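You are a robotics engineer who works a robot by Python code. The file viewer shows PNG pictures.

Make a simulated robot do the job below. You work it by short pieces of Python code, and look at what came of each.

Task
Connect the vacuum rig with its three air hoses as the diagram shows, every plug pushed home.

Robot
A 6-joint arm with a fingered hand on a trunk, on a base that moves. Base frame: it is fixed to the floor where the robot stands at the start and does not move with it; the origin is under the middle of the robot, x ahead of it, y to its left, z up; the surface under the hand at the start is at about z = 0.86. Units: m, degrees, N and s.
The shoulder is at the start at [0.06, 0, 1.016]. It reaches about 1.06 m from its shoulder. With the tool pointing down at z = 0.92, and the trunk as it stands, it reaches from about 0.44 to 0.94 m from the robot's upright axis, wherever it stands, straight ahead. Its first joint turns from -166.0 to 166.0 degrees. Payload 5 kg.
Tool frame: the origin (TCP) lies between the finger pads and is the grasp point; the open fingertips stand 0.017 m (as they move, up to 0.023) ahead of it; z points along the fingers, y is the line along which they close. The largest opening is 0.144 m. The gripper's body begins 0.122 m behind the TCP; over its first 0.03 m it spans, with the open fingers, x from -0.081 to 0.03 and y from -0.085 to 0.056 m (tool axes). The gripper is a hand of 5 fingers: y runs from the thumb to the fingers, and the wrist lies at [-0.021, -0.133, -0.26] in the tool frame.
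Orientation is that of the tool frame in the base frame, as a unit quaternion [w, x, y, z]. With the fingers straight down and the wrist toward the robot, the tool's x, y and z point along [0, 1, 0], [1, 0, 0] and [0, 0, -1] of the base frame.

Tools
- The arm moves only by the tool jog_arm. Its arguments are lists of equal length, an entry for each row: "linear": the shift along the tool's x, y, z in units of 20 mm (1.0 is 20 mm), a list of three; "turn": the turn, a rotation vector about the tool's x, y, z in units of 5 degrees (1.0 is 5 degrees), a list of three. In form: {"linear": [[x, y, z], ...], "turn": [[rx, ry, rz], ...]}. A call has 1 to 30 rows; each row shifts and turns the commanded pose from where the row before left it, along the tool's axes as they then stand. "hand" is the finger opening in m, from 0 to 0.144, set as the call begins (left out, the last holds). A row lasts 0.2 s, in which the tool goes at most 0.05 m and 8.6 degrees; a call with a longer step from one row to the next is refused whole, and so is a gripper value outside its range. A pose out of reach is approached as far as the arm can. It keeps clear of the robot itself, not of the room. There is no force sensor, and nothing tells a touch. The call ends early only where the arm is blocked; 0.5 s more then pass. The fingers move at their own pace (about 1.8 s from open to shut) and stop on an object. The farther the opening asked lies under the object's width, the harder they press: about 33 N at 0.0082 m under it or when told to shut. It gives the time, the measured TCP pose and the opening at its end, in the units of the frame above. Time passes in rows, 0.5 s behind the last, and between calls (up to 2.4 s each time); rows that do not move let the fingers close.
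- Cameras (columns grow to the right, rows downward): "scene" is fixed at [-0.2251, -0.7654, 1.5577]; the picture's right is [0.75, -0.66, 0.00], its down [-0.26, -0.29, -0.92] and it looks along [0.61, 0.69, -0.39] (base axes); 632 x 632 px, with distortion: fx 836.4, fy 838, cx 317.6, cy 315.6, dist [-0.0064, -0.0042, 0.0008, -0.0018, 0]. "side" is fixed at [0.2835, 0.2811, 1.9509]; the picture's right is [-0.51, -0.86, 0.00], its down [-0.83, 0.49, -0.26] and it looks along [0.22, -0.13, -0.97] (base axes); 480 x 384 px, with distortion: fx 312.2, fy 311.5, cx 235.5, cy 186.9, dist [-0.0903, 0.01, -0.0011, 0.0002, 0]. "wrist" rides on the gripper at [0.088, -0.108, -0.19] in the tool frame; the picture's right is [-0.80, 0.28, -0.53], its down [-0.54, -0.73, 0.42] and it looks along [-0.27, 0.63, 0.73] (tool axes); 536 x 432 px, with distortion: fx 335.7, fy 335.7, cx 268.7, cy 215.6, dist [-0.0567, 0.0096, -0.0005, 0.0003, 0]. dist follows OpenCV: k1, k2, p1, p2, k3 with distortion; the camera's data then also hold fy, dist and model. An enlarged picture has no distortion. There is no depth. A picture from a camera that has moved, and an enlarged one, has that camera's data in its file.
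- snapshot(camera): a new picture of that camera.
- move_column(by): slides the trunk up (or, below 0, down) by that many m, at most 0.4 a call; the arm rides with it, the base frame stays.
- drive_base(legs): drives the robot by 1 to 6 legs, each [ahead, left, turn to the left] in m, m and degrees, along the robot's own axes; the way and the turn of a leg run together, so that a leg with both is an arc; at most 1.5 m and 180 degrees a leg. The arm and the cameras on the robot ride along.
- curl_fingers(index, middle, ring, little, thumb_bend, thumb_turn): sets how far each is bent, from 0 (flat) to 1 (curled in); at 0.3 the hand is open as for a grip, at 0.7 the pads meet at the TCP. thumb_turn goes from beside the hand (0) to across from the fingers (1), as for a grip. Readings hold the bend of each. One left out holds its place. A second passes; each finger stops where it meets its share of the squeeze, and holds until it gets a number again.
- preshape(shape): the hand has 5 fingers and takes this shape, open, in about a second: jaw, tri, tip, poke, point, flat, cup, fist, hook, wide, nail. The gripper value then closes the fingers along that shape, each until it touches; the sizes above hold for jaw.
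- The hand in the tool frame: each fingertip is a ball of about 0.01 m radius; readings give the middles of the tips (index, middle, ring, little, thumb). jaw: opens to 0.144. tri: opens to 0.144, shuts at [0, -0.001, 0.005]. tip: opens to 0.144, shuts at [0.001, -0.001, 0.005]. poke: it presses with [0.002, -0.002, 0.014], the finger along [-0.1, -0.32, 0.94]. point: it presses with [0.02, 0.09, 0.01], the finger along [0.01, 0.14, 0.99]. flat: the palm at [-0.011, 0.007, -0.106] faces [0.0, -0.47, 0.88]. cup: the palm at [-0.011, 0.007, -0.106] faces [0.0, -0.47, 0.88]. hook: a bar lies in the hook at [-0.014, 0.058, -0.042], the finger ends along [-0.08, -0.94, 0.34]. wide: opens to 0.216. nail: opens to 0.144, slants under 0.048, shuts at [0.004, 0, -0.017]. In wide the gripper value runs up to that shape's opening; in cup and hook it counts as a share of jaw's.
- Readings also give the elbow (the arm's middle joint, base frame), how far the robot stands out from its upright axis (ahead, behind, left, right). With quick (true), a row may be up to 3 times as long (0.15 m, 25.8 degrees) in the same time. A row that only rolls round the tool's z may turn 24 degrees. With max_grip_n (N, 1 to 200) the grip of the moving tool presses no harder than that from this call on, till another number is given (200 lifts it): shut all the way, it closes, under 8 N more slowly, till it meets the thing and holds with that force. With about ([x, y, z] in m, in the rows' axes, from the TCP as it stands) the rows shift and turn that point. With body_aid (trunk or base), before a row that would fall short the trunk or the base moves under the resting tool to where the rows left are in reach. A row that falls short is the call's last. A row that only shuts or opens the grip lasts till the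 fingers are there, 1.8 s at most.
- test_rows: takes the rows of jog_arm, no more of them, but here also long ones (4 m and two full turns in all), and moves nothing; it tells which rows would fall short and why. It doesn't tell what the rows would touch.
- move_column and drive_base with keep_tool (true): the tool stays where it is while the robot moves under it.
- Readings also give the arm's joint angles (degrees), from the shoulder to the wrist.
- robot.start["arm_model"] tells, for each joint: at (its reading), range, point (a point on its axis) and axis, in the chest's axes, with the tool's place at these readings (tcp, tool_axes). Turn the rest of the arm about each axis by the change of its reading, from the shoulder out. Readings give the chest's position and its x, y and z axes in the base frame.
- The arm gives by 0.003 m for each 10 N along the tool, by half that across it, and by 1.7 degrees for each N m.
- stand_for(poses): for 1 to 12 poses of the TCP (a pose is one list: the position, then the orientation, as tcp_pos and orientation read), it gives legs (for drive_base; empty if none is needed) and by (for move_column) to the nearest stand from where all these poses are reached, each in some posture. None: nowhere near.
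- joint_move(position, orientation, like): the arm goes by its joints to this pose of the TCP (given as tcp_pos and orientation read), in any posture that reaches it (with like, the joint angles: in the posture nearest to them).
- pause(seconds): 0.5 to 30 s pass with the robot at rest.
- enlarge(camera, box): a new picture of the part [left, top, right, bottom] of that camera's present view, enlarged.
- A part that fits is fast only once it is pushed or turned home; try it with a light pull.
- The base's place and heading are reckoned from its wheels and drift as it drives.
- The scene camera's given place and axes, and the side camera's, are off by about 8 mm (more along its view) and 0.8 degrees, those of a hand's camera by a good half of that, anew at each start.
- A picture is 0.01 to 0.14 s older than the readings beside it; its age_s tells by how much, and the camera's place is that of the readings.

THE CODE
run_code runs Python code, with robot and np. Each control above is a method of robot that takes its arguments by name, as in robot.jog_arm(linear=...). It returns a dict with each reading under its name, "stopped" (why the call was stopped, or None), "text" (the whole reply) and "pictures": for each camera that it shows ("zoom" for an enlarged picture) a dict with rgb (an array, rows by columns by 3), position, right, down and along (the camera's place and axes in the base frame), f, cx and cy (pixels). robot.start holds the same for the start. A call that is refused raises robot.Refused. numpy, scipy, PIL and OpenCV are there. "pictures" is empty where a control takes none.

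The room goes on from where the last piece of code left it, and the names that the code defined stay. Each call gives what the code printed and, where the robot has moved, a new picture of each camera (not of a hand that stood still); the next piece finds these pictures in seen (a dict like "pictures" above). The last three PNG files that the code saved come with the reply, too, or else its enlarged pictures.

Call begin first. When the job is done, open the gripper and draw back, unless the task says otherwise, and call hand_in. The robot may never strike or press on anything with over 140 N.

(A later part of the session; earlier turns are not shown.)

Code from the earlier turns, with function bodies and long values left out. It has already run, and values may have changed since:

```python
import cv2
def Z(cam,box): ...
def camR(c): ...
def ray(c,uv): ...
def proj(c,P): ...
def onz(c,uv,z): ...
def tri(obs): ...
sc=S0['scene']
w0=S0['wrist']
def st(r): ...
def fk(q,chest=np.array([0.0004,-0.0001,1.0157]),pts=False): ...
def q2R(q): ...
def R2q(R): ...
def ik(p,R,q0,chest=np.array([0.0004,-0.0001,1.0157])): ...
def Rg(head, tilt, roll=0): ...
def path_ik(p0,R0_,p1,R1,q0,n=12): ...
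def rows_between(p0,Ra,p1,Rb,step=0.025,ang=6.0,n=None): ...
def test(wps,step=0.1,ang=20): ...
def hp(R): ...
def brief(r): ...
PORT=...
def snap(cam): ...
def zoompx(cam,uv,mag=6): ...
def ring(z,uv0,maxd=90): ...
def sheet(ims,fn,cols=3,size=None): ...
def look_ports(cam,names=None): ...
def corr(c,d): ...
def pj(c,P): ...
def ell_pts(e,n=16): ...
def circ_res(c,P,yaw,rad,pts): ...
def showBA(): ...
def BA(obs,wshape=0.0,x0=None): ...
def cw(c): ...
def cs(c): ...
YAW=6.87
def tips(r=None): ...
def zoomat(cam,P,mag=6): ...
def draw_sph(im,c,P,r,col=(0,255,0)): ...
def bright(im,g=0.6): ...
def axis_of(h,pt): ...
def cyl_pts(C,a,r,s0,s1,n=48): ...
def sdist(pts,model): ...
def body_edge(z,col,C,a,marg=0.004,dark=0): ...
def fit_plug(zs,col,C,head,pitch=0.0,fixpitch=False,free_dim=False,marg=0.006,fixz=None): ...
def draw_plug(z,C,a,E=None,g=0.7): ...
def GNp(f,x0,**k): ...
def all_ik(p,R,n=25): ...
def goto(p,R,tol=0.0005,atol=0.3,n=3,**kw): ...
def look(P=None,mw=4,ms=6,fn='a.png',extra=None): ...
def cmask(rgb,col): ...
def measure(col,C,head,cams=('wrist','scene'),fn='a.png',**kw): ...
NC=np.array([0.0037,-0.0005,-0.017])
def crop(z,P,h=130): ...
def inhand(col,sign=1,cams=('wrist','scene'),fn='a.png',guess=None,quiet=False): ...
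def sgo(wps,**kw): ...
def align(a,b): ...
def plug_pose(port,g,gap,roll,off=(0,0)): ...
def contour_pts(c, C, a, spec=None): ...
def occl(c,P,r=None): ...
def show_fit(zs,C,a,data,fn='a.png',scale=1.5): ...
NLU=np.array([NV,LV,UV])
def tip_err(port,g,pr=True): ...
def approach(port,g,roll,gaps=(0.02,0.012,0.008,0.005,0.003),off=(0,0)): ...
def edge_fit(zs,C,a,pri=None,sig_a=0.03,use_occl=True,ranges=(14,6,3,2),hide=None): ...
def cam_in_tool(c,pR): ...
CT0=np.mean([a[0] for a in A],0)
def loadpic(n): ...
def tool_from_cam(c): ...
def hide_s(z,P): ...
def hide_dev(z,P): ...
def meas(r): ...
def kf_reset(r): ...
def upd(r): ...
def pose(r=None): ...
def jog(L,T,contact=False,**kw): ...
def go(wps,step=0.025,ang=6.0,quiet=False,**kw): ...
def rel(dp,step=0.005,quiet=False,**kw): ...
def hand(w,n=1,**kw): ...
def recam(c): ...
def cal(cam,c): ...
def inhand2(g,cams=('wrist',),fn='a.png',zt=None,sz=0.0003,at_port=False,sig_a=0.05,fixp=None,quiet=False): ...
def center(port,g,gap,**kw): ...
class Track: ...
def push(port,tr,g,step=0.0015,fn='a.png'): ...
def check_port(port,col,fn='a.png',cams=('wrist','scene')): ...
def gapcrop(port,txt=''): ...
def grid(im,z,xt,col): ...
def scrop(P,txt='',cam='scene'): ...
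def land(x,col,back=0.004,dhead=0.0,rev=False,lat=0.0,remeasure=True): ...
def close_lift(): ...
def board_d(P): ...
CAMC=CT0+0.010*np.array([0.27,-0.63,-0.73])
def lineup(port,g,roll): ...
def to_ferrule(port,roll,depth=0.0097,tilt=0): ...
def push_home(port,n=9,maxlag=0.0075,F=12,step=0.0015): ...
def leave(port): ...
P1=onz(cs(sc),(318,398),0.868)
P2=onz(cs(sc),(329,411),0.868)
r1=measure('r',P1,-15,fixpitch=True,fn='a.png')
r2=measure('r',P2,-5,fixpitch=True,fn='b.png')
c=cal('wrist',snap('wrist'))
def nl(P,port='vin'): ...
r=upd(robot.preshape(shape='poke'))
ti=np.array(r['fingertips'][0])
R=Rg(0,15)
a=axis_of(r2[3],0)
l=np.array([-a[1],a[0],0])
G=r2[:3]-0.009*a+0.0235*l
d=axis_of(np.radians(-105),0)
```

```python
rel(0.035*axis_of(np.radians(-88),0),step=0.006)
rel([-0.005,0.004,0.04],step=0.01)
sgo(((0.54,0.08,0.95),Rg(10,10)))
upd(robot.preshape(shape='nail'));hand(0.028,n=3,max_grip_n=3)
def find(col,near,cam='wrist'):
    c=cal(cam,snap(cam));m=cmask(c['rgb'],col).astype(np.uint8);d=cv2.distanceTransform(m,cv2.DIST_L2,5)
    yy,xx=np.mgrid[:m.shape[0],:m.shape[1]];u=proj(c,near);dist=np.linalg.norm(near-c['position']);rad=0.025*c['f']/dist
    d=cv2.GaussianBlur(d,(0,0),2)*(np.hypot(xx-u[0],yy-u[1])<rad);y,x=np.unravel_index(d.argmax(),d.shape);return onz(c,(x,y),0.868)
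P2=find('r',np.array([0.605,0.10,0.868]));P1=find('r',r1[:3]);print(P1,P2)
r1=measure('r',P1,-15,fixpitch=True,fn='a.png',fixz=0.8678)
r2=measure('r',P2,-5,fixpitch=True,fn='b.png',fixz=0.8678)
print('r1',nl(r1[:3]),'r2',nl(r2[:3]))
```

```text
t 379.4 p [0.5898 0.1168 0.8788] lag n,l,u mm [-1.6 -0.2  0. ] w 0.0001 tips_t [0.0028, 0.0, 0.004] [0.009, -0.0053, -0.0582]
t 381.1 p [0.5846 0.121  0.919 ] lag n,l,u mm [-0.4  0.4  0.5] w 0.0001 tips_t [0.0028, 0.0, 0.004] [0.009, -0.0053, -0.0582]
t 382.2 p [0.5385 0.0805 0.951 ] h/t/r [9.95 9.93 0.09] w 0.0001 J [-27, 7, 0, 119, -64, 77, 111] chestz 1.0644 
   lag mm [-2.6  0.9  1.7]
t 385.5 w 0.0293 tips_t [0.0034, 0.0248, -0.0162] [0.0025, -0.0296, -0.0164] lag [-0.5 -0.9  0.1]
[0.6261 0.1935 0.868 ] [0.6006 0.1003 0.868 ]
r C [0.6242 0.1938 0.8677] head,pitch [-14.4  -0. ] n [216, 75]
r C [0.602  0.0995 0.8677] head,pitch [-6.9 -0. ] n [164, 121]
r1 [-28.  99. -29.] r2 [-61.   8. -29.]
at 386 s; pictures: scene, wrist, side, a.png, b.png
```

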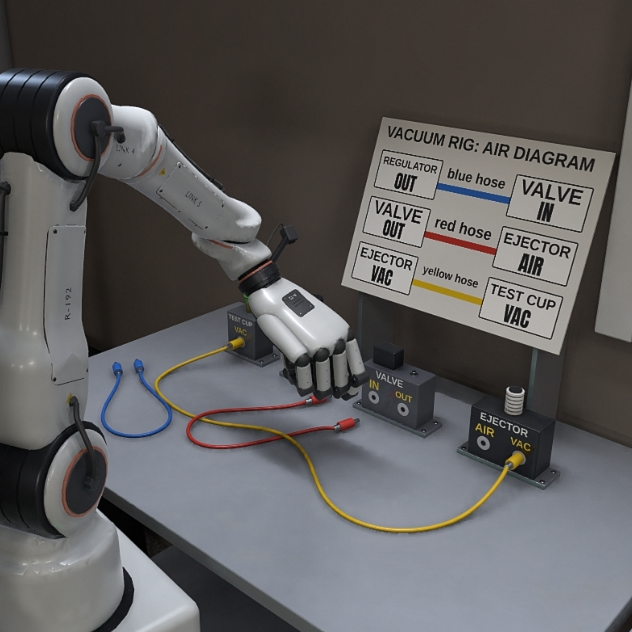

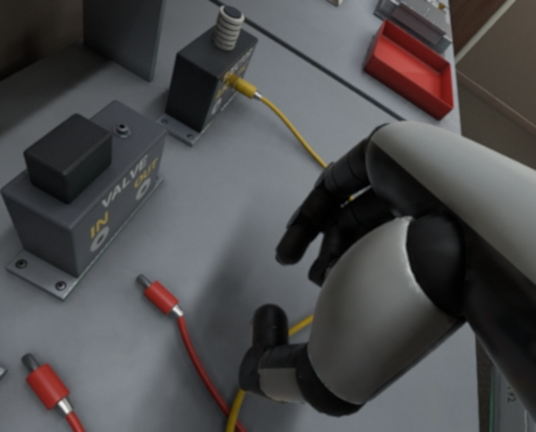

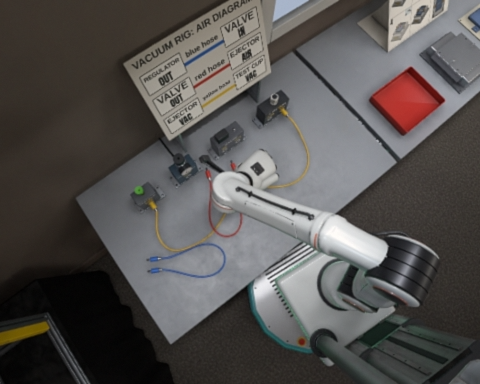

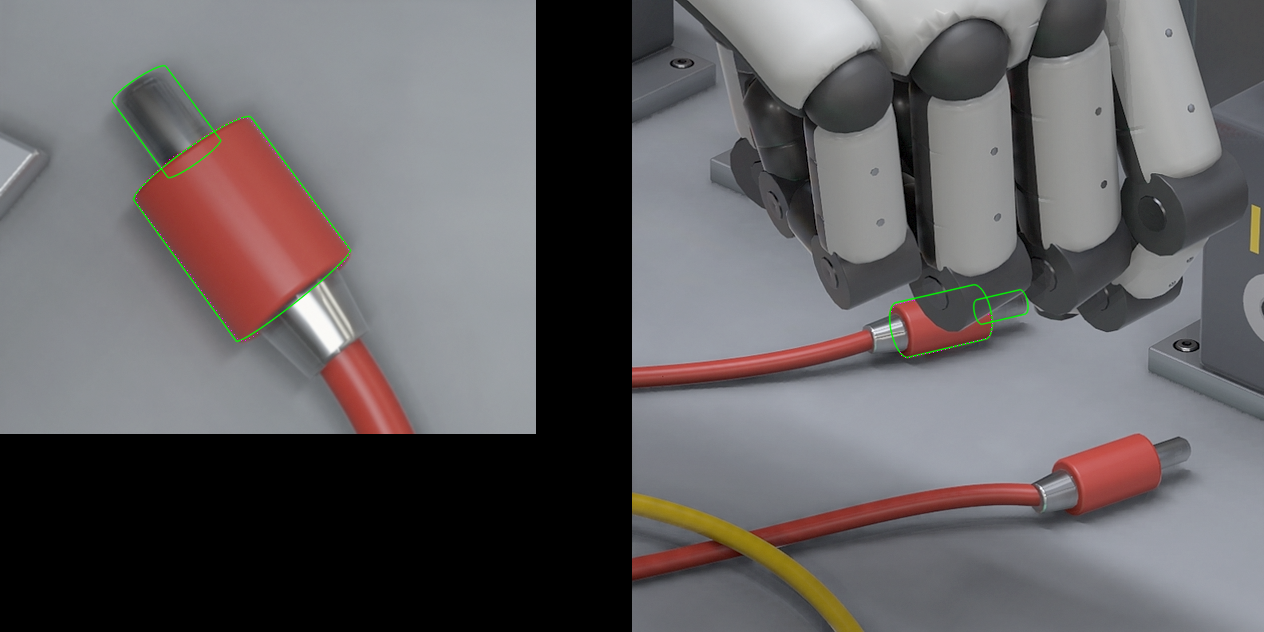

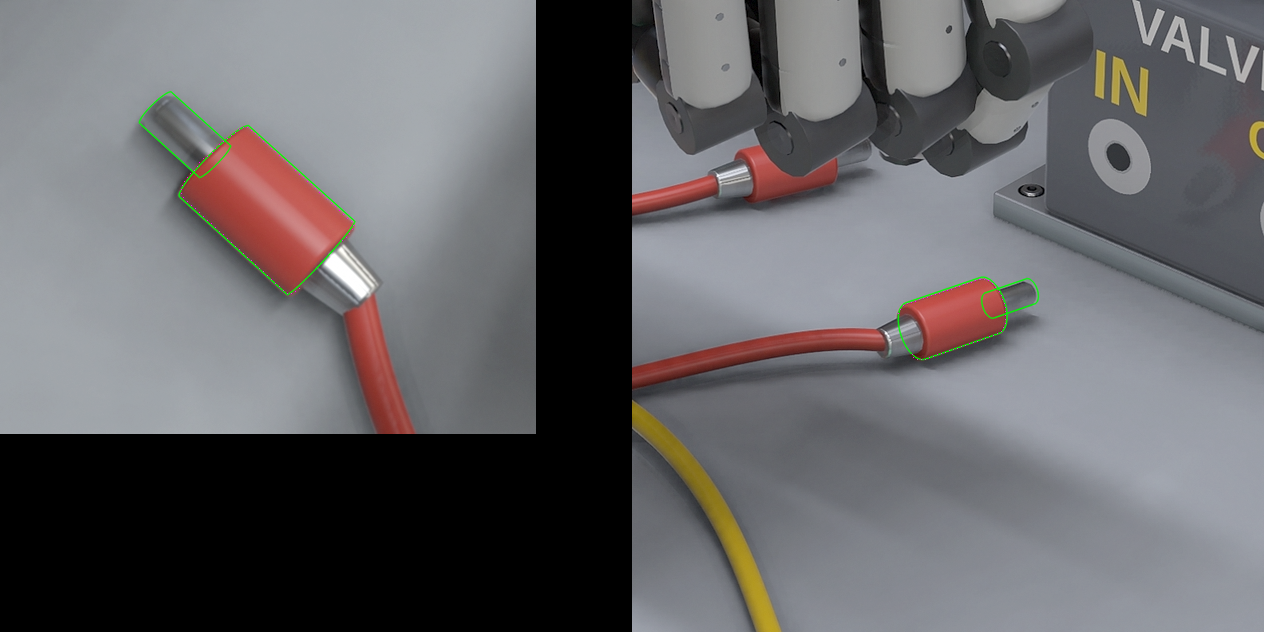

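```python
R=Rg(np.degrees(r2[3]),0);print('cam',board_d(np.r_[r2[:2],0.87]-R@NC+R@CAMC))
hand(0.028,n=2)
C=land(r2,'r')
ok=close_lift();print(ok)
g=inhand2((np.array([0.0073,-0.001,-0.0131]),np.array([0.999,-0.04,0.0])),fn='a.png',sz=0.0004)
```

```text
cam 0.043274870625846645
t 386.1 w 0.0293 tips_t [0.0048, 0.0247, -0.0159] [0.0037, -0.0259, -0.0187] lag [-0.5 -0.9  0.1]
remeasured shift mm [-1.3 -1. ] deg 0.9 58
t 392.4 p [0.5928 0.099  0.852 ] lag n,l,u mm [0.6 1.  1.3] w 0.0294 tips_t [0.0044, 0.0238, -0.0175] [0.0037, -0.0259, -0.0187]
tips [[0.5951 0.076  0.8708]
 [0.5996 0.1255 0.872 ]] aim [0.5967 0.0989 0.873 ]
t 394.1 w 0.0125 tips_t [0.0047, 0.0142, -0.0169] [0.0027, -0.0187, -0.0184] lag [0.7 0.2 2.2]
w 0.0118
t 397.3 p [0.5931 0.0993 0.8697] lag n,l,u mm [ 0.2  0.7 -0.9] w 0.0108 tips_t [0.0047, 0.0152, -0.0158] [0.0027, -0.0187, -0.0184]
t 398.2 w 0.0097 tips_t [0.0047, 0.0142, -0.0157] [0.0025, -0.0176, -0.0177] lag [ 0.   0.5 -0.8]
True
C_t [  7.   -0.2 -13.3] a_t [1.    0.004 0.016] tip_t [ 33.5  -0.1 -12.9] sd [0.19 0.21 0.33] [0.4 0.5] n [65]
at 398 s; pictures: scene, wrist, side, a.png
```

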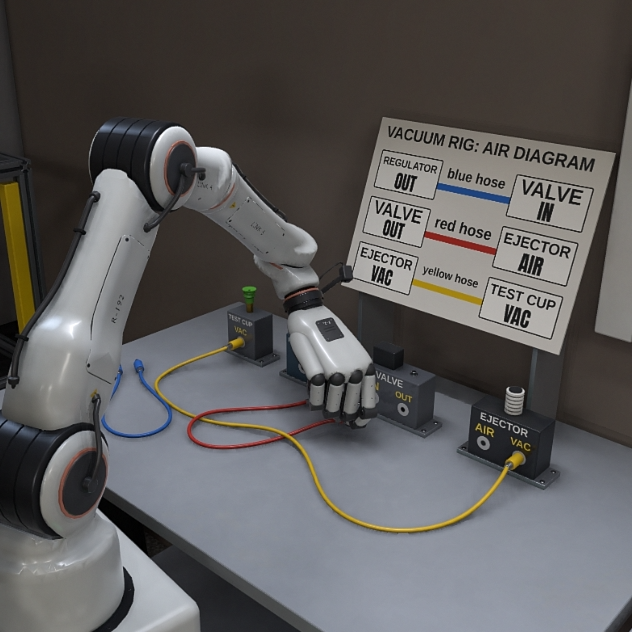

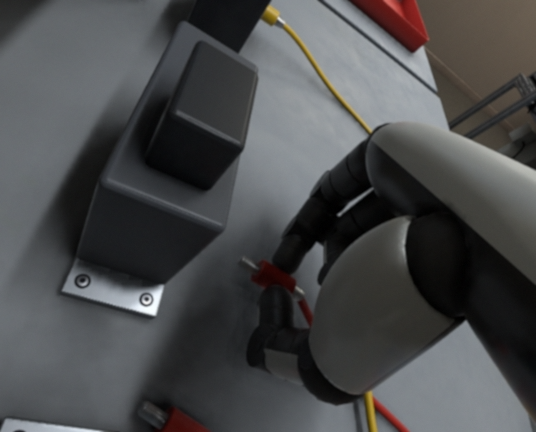

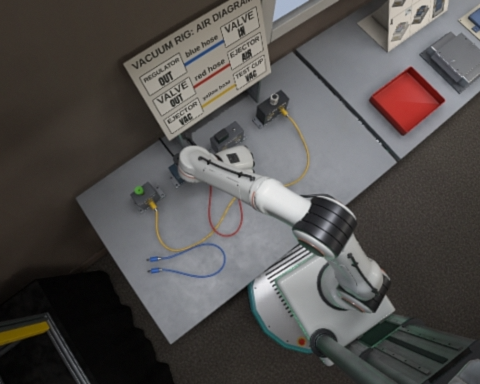

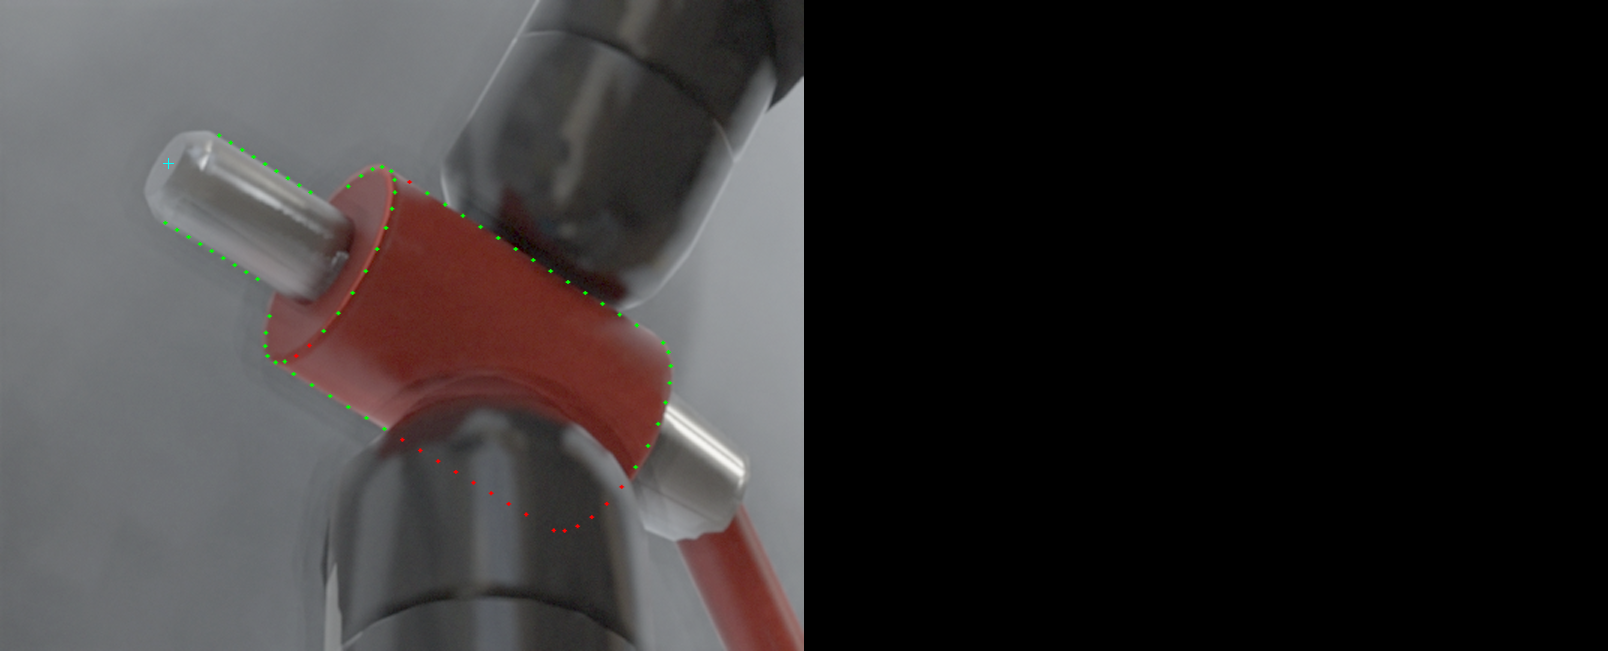

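```python
sgo([((0.57,0.07,0.885),Rg(-15,0)),((0.55,0.0,0.89),Rg(-50,0))],step=0.008,ang=3)
for k in range(3): rel([0.002,-0.004,0],quiet=True)
g1=inhand('r',1,fn=None,guess=g)
g=inhand2(g,cams=('wrist','scene'),sz=0.01,fn='a.png')
```

```text
t 402.3 p [ 0.5498 -0.0011  0.89  ] h/t/r [-49.79   0.05  -0.07] w 0.0097 J [-10, 32, 0, 91, -53, 109, 120] chestz 1.0626 
   lag mm [-0.2 -1.4 -0.1]
in hand C_t mm [  7.    0.4 -14. ] a_t [ 1.    -0.02   0.011] world [ 0.5604 -0.0185  0.904 ] [-48.6  -0.6] n [139, 82]
C_t [  7.2   0.2 -13.3] a_t [ 1.    -0.01   0.002] tip_t [ 33.7  -0.1 -13.3] sd [0.09 0.08 0.12] [0.4 0.4] n [52, 54]
at 405 s; pictures: scene, wrist, side, a.png
```

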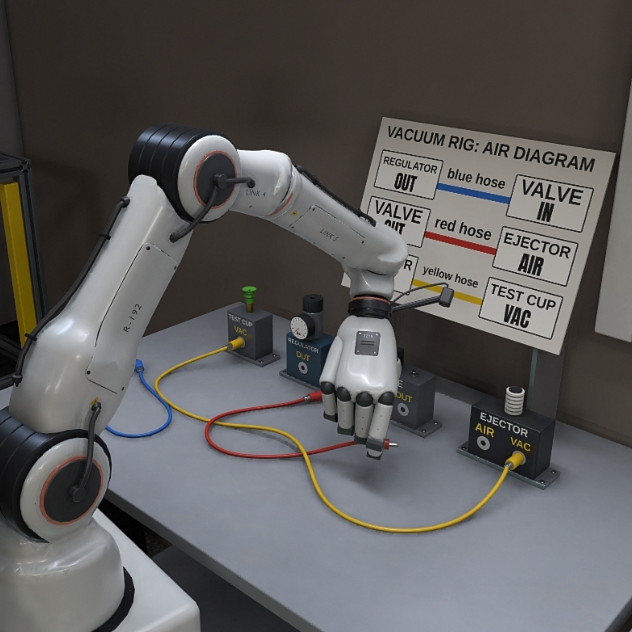

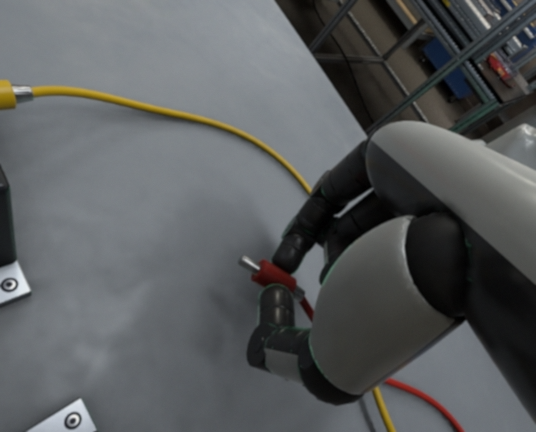

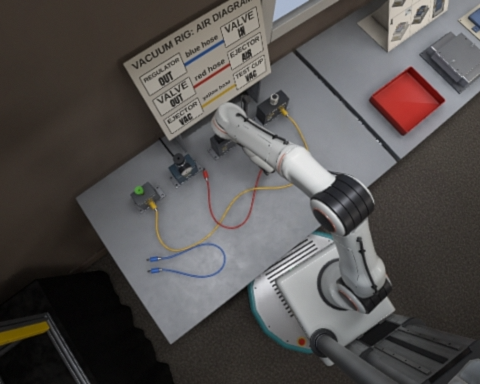

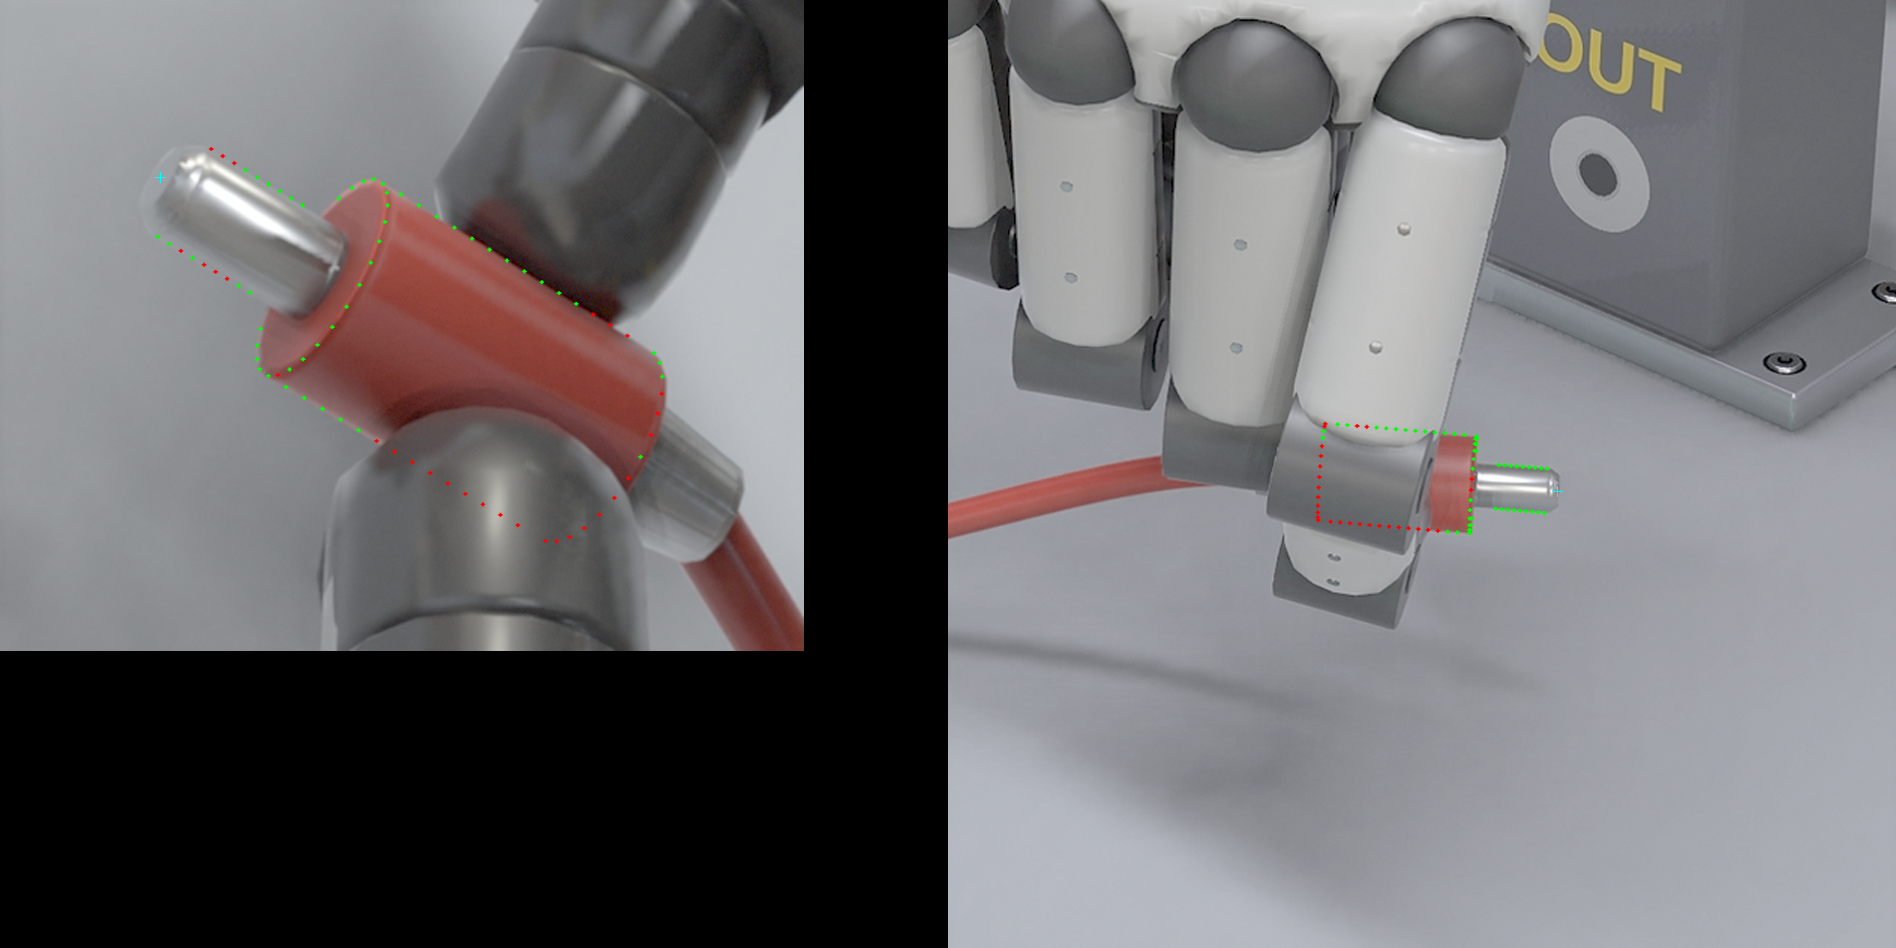

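```python
def camshot():
    p,R=pose();z=zoomat('scene',p+R@CAMC,6);im=bright(z['rgb'],0.7)
    draw_sph(im,z,p+R@CAMC,0.02);draw_sph(im,z,p+R@CAMC,0.001);draw_sph(im,z,p+R@CT0,0.002,(255,0,0))
    for k,col in enumerate([(255,0,0),(0,255,0),(0,0,255)]):
        a=pj(z,[p+R@CAMC,p+R@CAMC+0.03*R[:,k]]);cv2.line(im,tuple(a[0].astype(int).tolist()),tuple(a[1].astype(int).tolist()),col,1)
    return im
ims=[camshot()]
sgo([((0.58,-0.07,0.89),Rg(-20,0)),((0.60,-0.115,0.886),Rg(YAW,0,-8))],step=0.008,ang=3)
ims.append(camshot());sheet(ims,'a.png',2)
```

```text
t 409.2 p [ 0.599  -0.115   0.8865] h/t/r [ 6.41  0.06 -8.08] w 0.0101 J [-6, 22, 0, 110, -74, 72, 103] chestz 1.0628 
   lag mm [-1.2  0.   0.6]
at 409 s; pictures: scene, wrist, side, a.png
```

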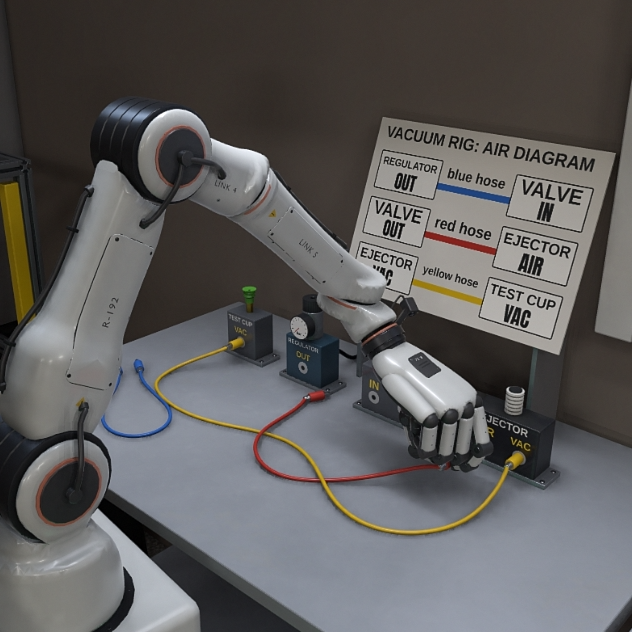

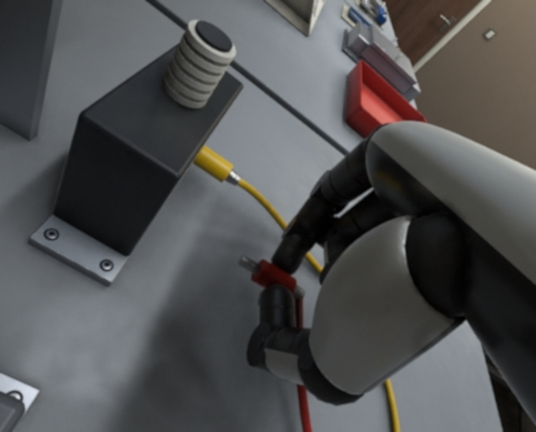

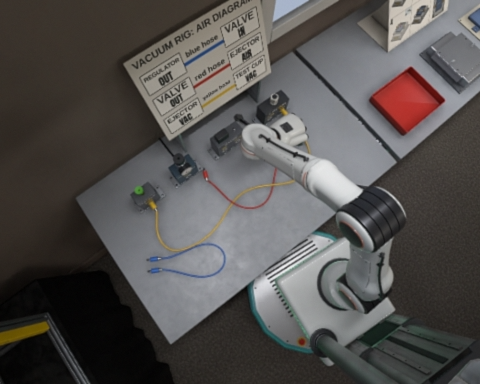

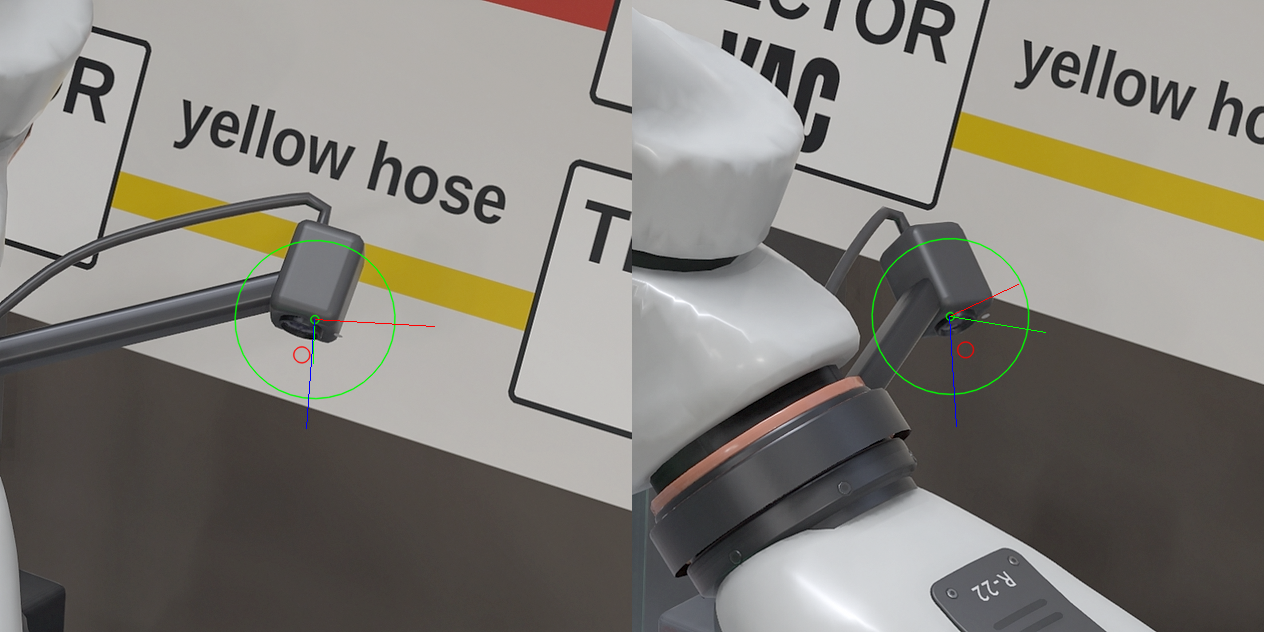

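```python
import inspect
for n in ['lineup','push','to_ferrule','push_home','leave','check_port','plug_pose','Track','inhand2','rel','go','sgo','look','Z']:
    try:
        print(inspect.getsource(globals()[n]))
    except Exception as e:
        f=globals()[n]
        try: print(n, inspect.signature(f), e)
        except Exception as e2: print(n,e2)
print(g, pose())
```

```text
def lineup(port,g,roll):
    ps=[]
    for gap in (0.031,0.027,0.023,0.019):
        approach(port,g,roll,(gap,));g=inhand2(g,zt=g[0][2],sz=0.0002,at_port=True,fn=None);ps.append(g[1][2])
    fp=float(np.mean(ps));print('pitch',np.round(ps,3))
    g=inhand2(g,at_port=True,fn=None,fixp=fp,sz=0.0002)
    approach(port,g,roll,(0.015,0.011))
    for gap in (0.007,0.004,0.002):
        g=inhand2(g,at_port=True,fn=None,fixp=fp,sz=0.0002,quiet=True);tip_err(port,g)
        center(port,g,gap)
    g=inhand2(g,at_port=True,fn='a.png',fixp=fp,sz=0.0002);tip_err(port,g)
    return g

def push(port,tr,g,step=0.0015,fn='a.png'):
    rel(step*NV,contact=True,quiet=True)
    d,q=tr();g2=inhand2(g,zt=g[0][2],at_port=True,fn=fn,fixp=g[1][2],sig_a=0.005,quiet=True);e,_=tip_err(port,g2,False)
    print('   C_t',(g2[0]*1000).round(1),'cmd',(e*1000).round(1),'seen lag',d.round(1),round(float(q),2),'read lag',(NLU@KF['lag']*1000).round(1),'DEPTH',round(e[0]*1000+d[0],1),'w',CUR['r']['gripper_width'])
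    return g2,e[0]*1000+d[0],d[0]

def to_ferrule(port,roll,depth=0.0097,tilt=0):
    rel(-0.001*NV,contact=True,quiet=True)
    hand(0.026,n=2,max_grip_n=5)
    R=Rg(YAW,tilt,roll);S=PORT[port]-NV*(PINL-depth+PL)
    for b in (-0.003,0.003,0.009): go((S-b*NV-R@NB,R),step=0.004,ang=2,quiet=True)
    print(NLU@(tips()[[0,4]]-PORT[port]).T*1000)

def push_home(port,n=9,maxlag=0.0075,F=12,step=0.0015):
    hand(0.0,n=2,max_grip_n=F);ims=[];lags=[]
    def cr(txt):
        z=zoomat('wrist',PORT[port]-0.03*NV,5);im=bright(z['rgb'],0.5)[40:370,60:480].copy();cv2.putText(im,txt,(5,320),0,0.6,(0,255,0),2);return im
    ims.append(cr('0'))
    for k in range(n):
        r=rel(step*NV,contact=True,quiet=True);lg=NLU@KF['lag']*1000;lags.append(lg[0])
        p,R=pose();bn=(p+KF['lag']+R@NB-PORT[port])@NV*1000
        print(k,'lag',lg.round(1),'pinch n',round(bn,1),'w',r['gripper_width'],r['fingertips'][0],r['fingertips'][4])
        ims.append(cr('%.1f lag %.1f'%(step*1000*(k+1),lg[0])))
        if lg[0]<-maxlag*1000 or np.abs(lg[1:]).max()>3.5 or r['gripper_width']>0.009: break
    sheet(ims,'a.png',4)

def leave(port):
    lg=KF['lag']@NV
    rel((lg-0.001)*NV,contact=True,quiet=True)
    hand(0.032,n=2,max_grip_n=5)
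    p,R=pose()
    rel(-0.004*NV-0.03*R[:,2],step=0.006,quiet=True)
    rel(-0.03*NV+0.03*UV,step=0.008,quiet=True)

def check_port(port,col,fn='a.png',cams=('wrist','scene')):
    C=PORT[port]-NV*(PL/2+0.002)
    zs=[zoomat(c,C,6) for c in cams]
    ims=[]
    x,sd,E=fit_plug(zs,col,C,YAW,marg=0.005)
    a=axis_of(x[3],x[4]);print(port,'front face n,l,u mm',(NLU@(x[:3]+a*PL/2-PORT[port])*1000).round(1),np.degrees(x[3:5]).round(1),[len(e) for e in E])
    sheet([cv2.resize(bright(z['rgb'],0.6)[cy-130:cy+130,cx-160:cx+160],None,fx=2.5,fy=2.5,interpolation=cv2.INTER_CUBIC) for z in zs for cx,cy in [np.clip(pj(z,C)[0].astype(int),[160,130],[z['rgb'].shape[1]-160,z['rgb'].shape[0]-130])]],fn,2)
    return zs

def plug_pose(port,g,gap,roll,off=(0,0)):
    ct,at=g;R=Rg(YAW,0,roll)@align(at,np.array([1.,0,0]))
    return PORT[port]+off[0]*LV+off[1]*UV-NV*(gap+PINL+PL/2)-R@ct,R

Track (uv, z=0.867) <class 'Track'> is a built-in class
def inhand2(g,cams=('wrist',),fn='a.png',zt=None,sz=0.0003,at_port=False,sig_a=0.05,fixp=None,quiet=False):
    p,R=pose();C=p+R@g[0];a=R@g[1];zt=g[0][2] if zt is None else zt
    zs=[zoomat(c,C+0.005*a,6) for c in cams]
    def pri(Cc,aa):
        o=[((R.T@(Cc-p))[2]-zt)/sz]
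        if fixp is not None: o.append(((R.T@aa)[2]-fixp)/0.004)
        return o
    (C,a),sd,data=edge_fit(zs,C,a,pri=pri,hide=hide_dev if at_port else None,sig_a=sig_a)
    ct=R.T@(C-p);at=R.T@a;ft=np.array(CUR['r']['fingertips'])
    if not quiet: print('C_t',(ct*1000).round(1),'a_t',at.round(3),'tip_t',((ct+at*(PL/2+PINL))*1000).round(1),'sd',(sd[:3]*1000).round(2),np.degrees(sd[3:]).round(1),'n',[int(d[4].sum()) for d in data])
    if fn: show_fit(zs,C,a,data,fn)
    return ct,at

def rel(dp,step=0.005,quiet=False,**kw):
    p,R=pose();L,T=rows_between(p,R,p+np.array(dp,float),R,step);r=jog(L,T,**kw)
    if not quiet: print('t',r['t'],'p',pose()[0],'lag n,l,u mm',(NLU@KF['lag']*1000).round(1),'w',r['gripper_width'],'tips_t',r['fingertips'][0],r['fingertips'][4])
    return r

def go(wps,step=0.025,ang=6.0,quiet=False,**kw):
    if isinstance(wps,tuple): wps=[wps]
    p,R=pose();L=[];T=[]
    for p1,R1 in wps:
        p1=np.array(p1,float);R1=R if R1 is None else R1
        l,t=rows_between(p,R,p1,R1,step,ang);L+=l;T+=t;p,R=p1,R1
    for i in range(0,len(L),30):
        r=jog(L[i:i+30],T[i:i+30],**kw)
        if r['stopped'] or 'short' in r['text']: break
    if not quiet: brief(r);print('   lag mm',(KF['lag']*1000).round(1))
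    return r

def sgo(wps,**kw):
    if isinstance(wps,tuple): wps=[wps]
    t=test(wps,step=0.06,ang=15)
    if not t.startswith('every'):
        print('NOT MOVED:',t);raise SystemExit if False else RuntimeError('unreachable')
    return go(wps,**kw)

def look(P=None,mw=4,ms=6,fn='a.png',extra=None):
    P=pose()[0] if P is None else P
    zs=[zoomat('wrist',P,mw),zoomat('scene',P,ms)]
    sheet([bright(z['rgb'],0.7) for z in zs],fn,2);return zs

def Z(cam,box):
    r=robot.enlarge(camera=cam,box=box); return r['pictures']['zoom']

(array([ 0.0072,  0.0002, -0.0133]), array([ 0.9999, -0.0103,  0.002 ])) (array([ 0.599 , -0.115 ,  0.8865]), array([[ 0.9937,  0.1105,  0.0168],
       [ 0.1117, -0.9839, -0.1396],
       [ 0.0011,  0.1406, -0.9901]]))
at 409 s; pictures: none, as the robot has not moved
```

```python
ROLL=-8
p1,R1=plug_pose('air',g,0.035,ROLL)
sgo((p1,R1),step=0.008)
g=inhand2(g,at_port=True)
```

```text
t 410.9 p [ 0.6204 -0.119   0.8828] h/t/r [ 6.32  0.11 -8.04] w 0.0089 J [-5, 26, 0, 106, -74, 72, 102] chestz 1.0628 
   lag mm [-0.9  0.2 -0.2]
C_t [  7.5   0.3 -13.4] a_t [0.999 0.037 0.018] tip_t [ 34.    1.2 -12.9] sd [0.13 0.24 0.25] [0.4 0.5] n [56]
at 411 s; pictures: scene, wrist, side, a.png
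```

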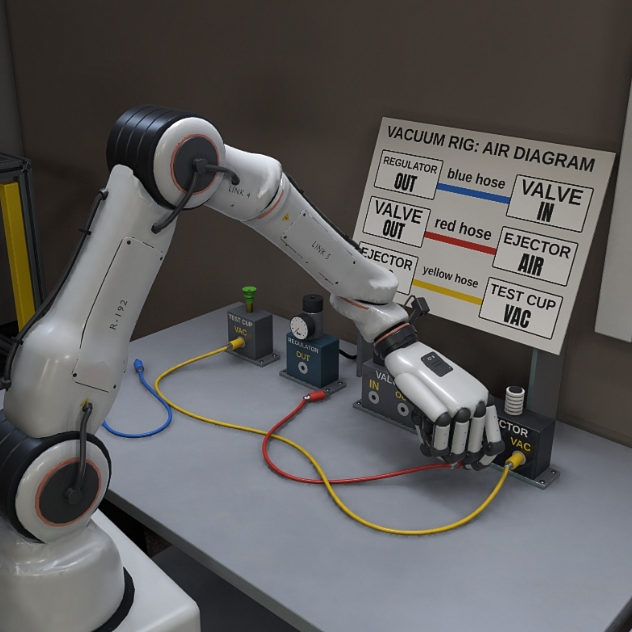

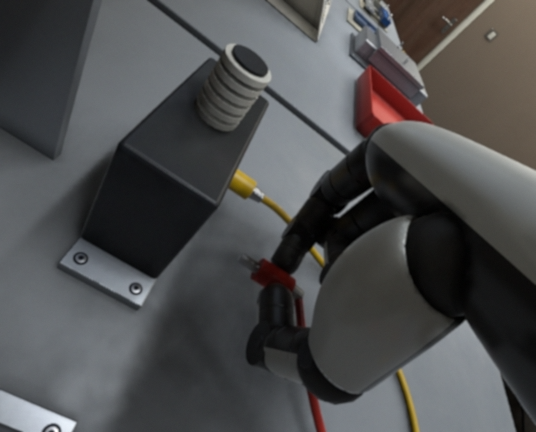

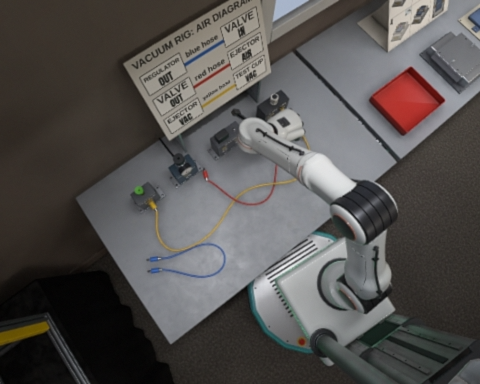

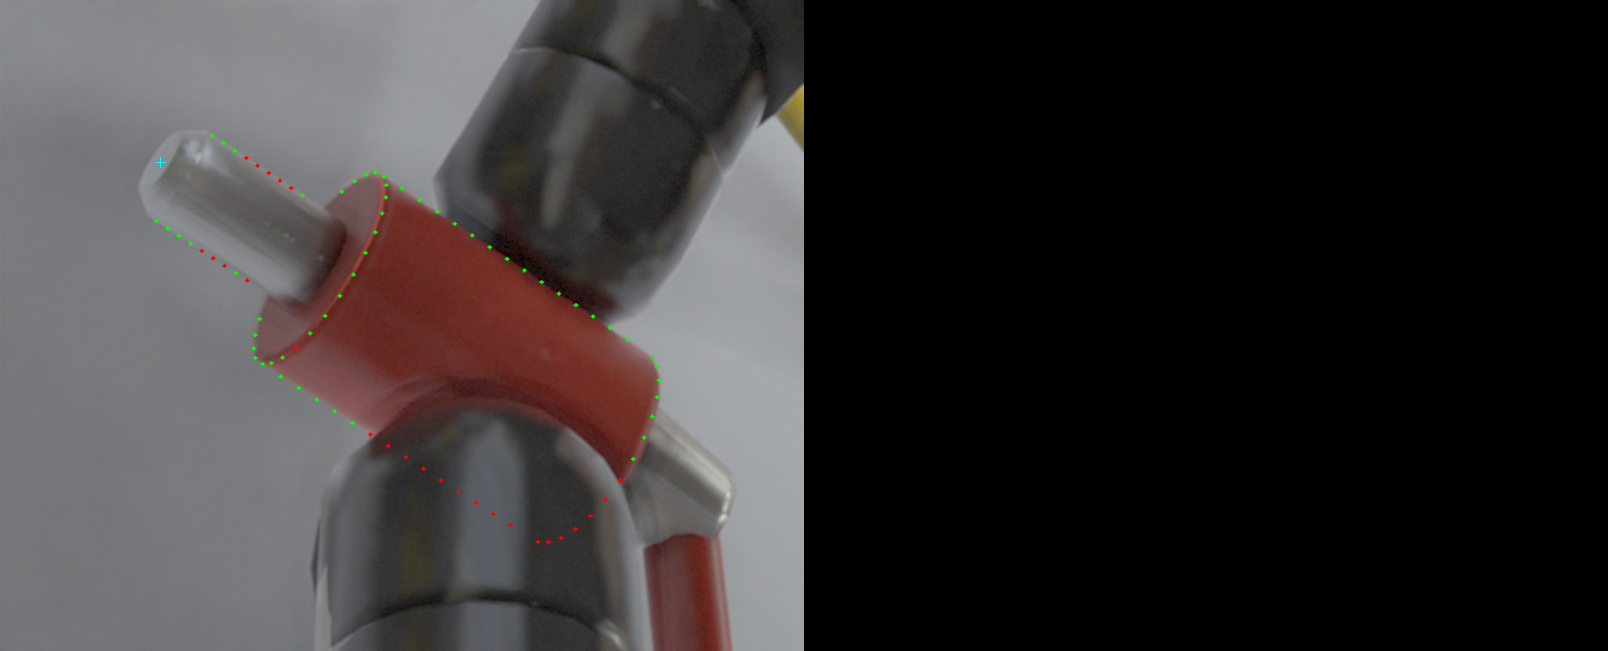

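```python
g=lineup('air',g,ROLL)
print('fingers n,l,u',(NLU@(tips()-PORT['air']).T*1000).round(0).T)
```

```text
tip n,l,u mm [-30.9   0.6   0.3] axis err deg l,u [0.1 0. ] w 0.0088
C_t [  7.5   0.2 -13.4] a_t [0.999 0.038 0.02 ] tip_t [ 34.    1.3 -12.8] sd [0.1  0.18 0.18] [0.4 0.5] n [62]
  tip n,l,u mm [-26.7   0.2   0. ] axis err deg l,u [0. 0.] w 0.0095
C_t [  7.5   0.2 -13.3] a_t [0.999 0.031 0.017] tip_t [ 33.9   1.  -12.9] sd [0.1  0.18 0.18] [0.4 0.5] n [64]
  tip n,l,u mm [-22.7  -0.   -0. ] axis err deg l,u [0.  0.1] w 0.0095
C_t [  7.5   0.2 -13.3] a_t [0.999 0.032 0.015] tip_t [ 33.9   1.1 -12.9] sd [0.1  0.18 0.18] [0.4 0.5] n [66]
  tip n,l,u mm [-19.   -0.1  -0. ] axis err deg l,u [-0.   0.1] w 0.0095
C_t [  7.4   0.3 -13.3] a_t [0.999 0.032 0.015] tip_t [ 33.9   1.1 -12.9] sd [0.1  0.18 0.18] [0.4 0.5] n [66]
pitch [0.02  0.017 0.015 0.015]
C_t [  7.4   0.3 -13.3] a_t [0.999 0.032 0.017] tip_t [ 33.9   1.1 -12.8] sd [0.09 0.18 0.18] [0.3 0.2] n [66]
  tip n,l,u mm [-15.2   0.1   0. ] axis err deg l,u [-0.   0.1] w 0.0095
  tip n,l,u mm [-11.3   0.   -0. ] axis err deg l,u [-0. -0.] w 0.0095
  tip n,l,u mm [-11.3  -0.   -0. ] axis err deg l,u [ 0.  -0.1] w 0.0095
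  tip n,l,u mm [-7.3 -0.2 -0. ] axis err deg l,u [-0.4 -0. ] w 0.0095
  tip n,l,u mm [-4.  -0.  -0.3] axis err deg l,u [-0.4 -0. ] w 0.0095
C_t [  7.4   0.3 -13.2] a_t [0.999 0.034 0.016] tip_t [ 33.9   1.2 -12.8] sd [0.1  0.18 0.18] [0.5 0.2] n [36]
  tip n,l,u mm [-2.2  0.1 -0.1] axis err deg l,u [-0.1 -0.1] w 0.0095
fingers n,l,u [[-31. -15.   5.]
 [-50.  12.  69.]
 [-73.  15.  78.]
 [-89.  18.  84.]
 [-33.  18.   3.]]
at 417 s; pictures: scene, wrist, side, a.png
```

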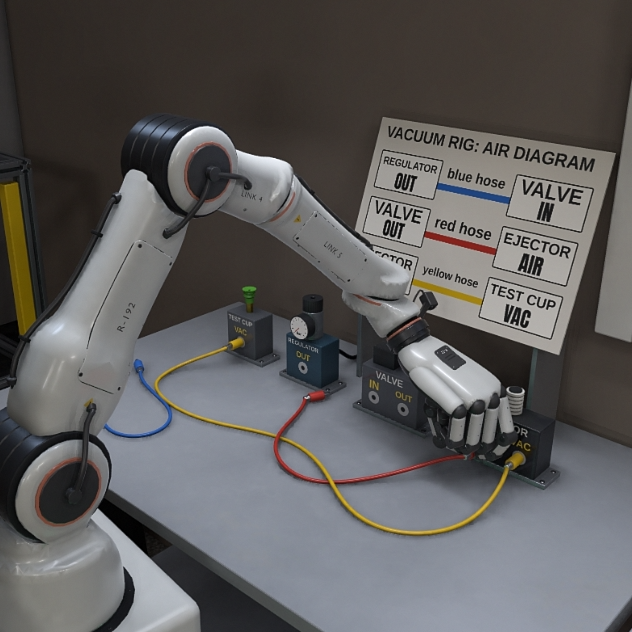

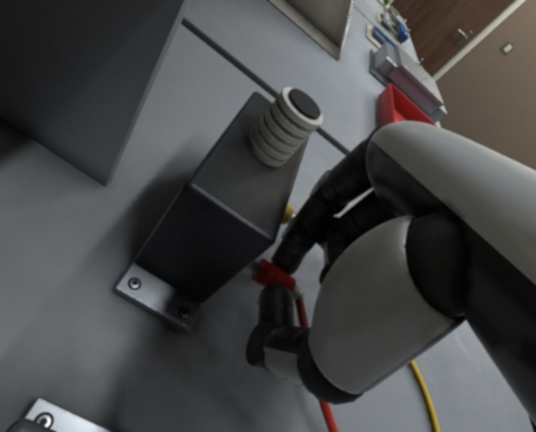

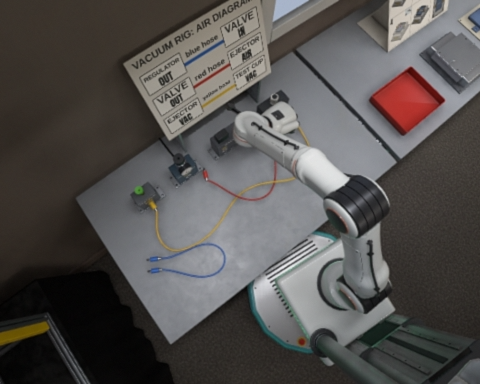

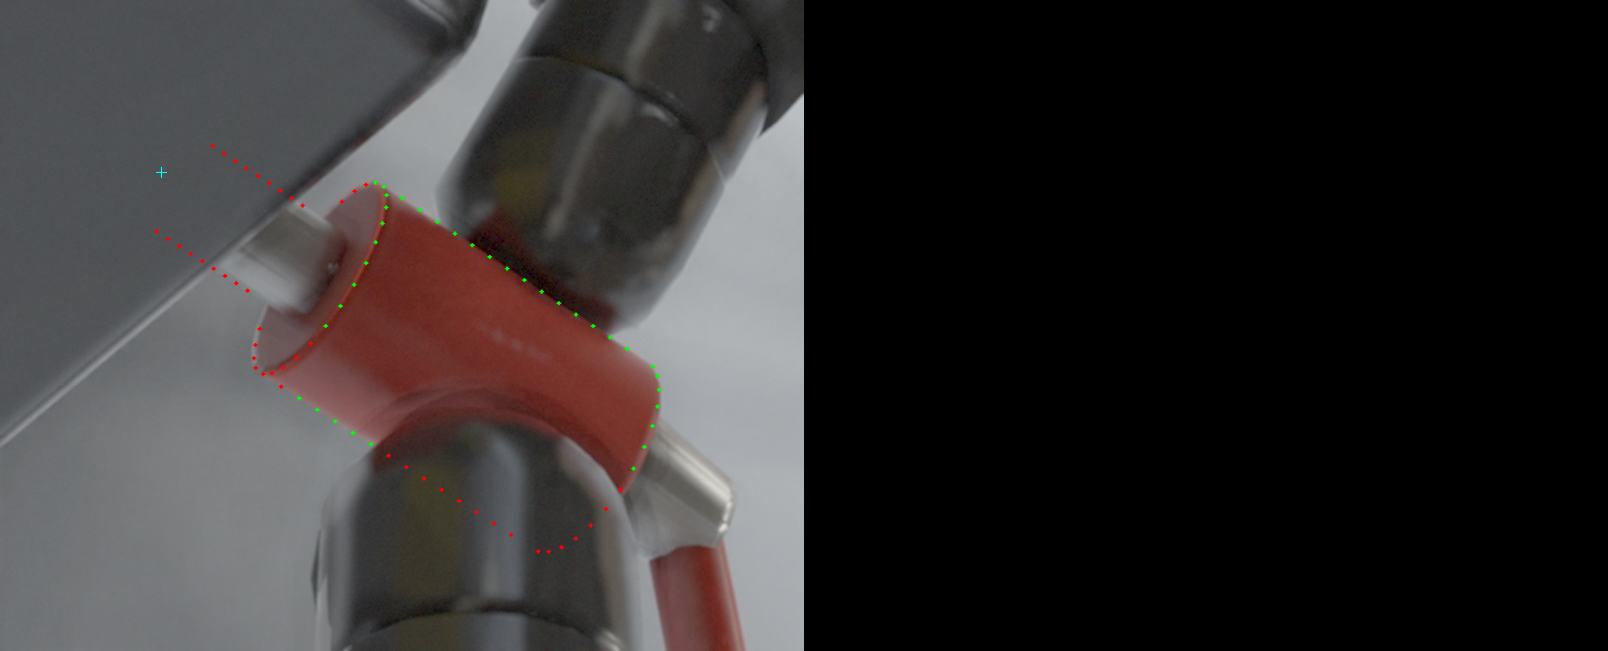

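```python
tr=Track((135,284),0.867)
for k in range(7):
    g2,dep,lag=push('air',tr,g,0.002)
    if lag<-1.2 or dep>9.3 or np.linalg.norm(g2[0]-g[0])>0.002: break
```

```text
C_t [  7.4   0.3 -13.2] cmd [-0.2  0.1 -0.1] seen lag [-0.7  0.1] 1.0 read lag [-0.1  0.7  0.1] DEPTH -0.9 w 0.0095
   C_t [  7.5   0.3 -13.2] cmd [ 1.9  0.1 -0.1] seen lag [-0.3  0.3] 0.99 read lag [-0.2  0.4 -0.3] DEPTH 1.6 w 0.0094
   C_t [  7.   -0.4 -13.2] cmd [ 3.4  0.8 -0.2] seen lag [-0.5 -0.6] 0.99 read lag [-0.7  0.   0.7] DEPTH 2.9 w 0.0087
   C_t [  6.9  -0.4 -13.2] cmd [ 5.2  0.7 -0.2] seen lag [-1.1 -0.1] 0.99 read lag [-1.8  0.5 -0.3] DEPTH 4.1 w 0.0088
   C_t [  6.5  -0.4 -13.2] cmd [ 6.9  0.8 -0.2] seen lag [-1.5 -0.4] 0.99 read lag [-1.6  0.5 -0.9] DEPTH 5.3 w 0.0087
at 420 s; pictures: scene, wrist, side, a.png
```

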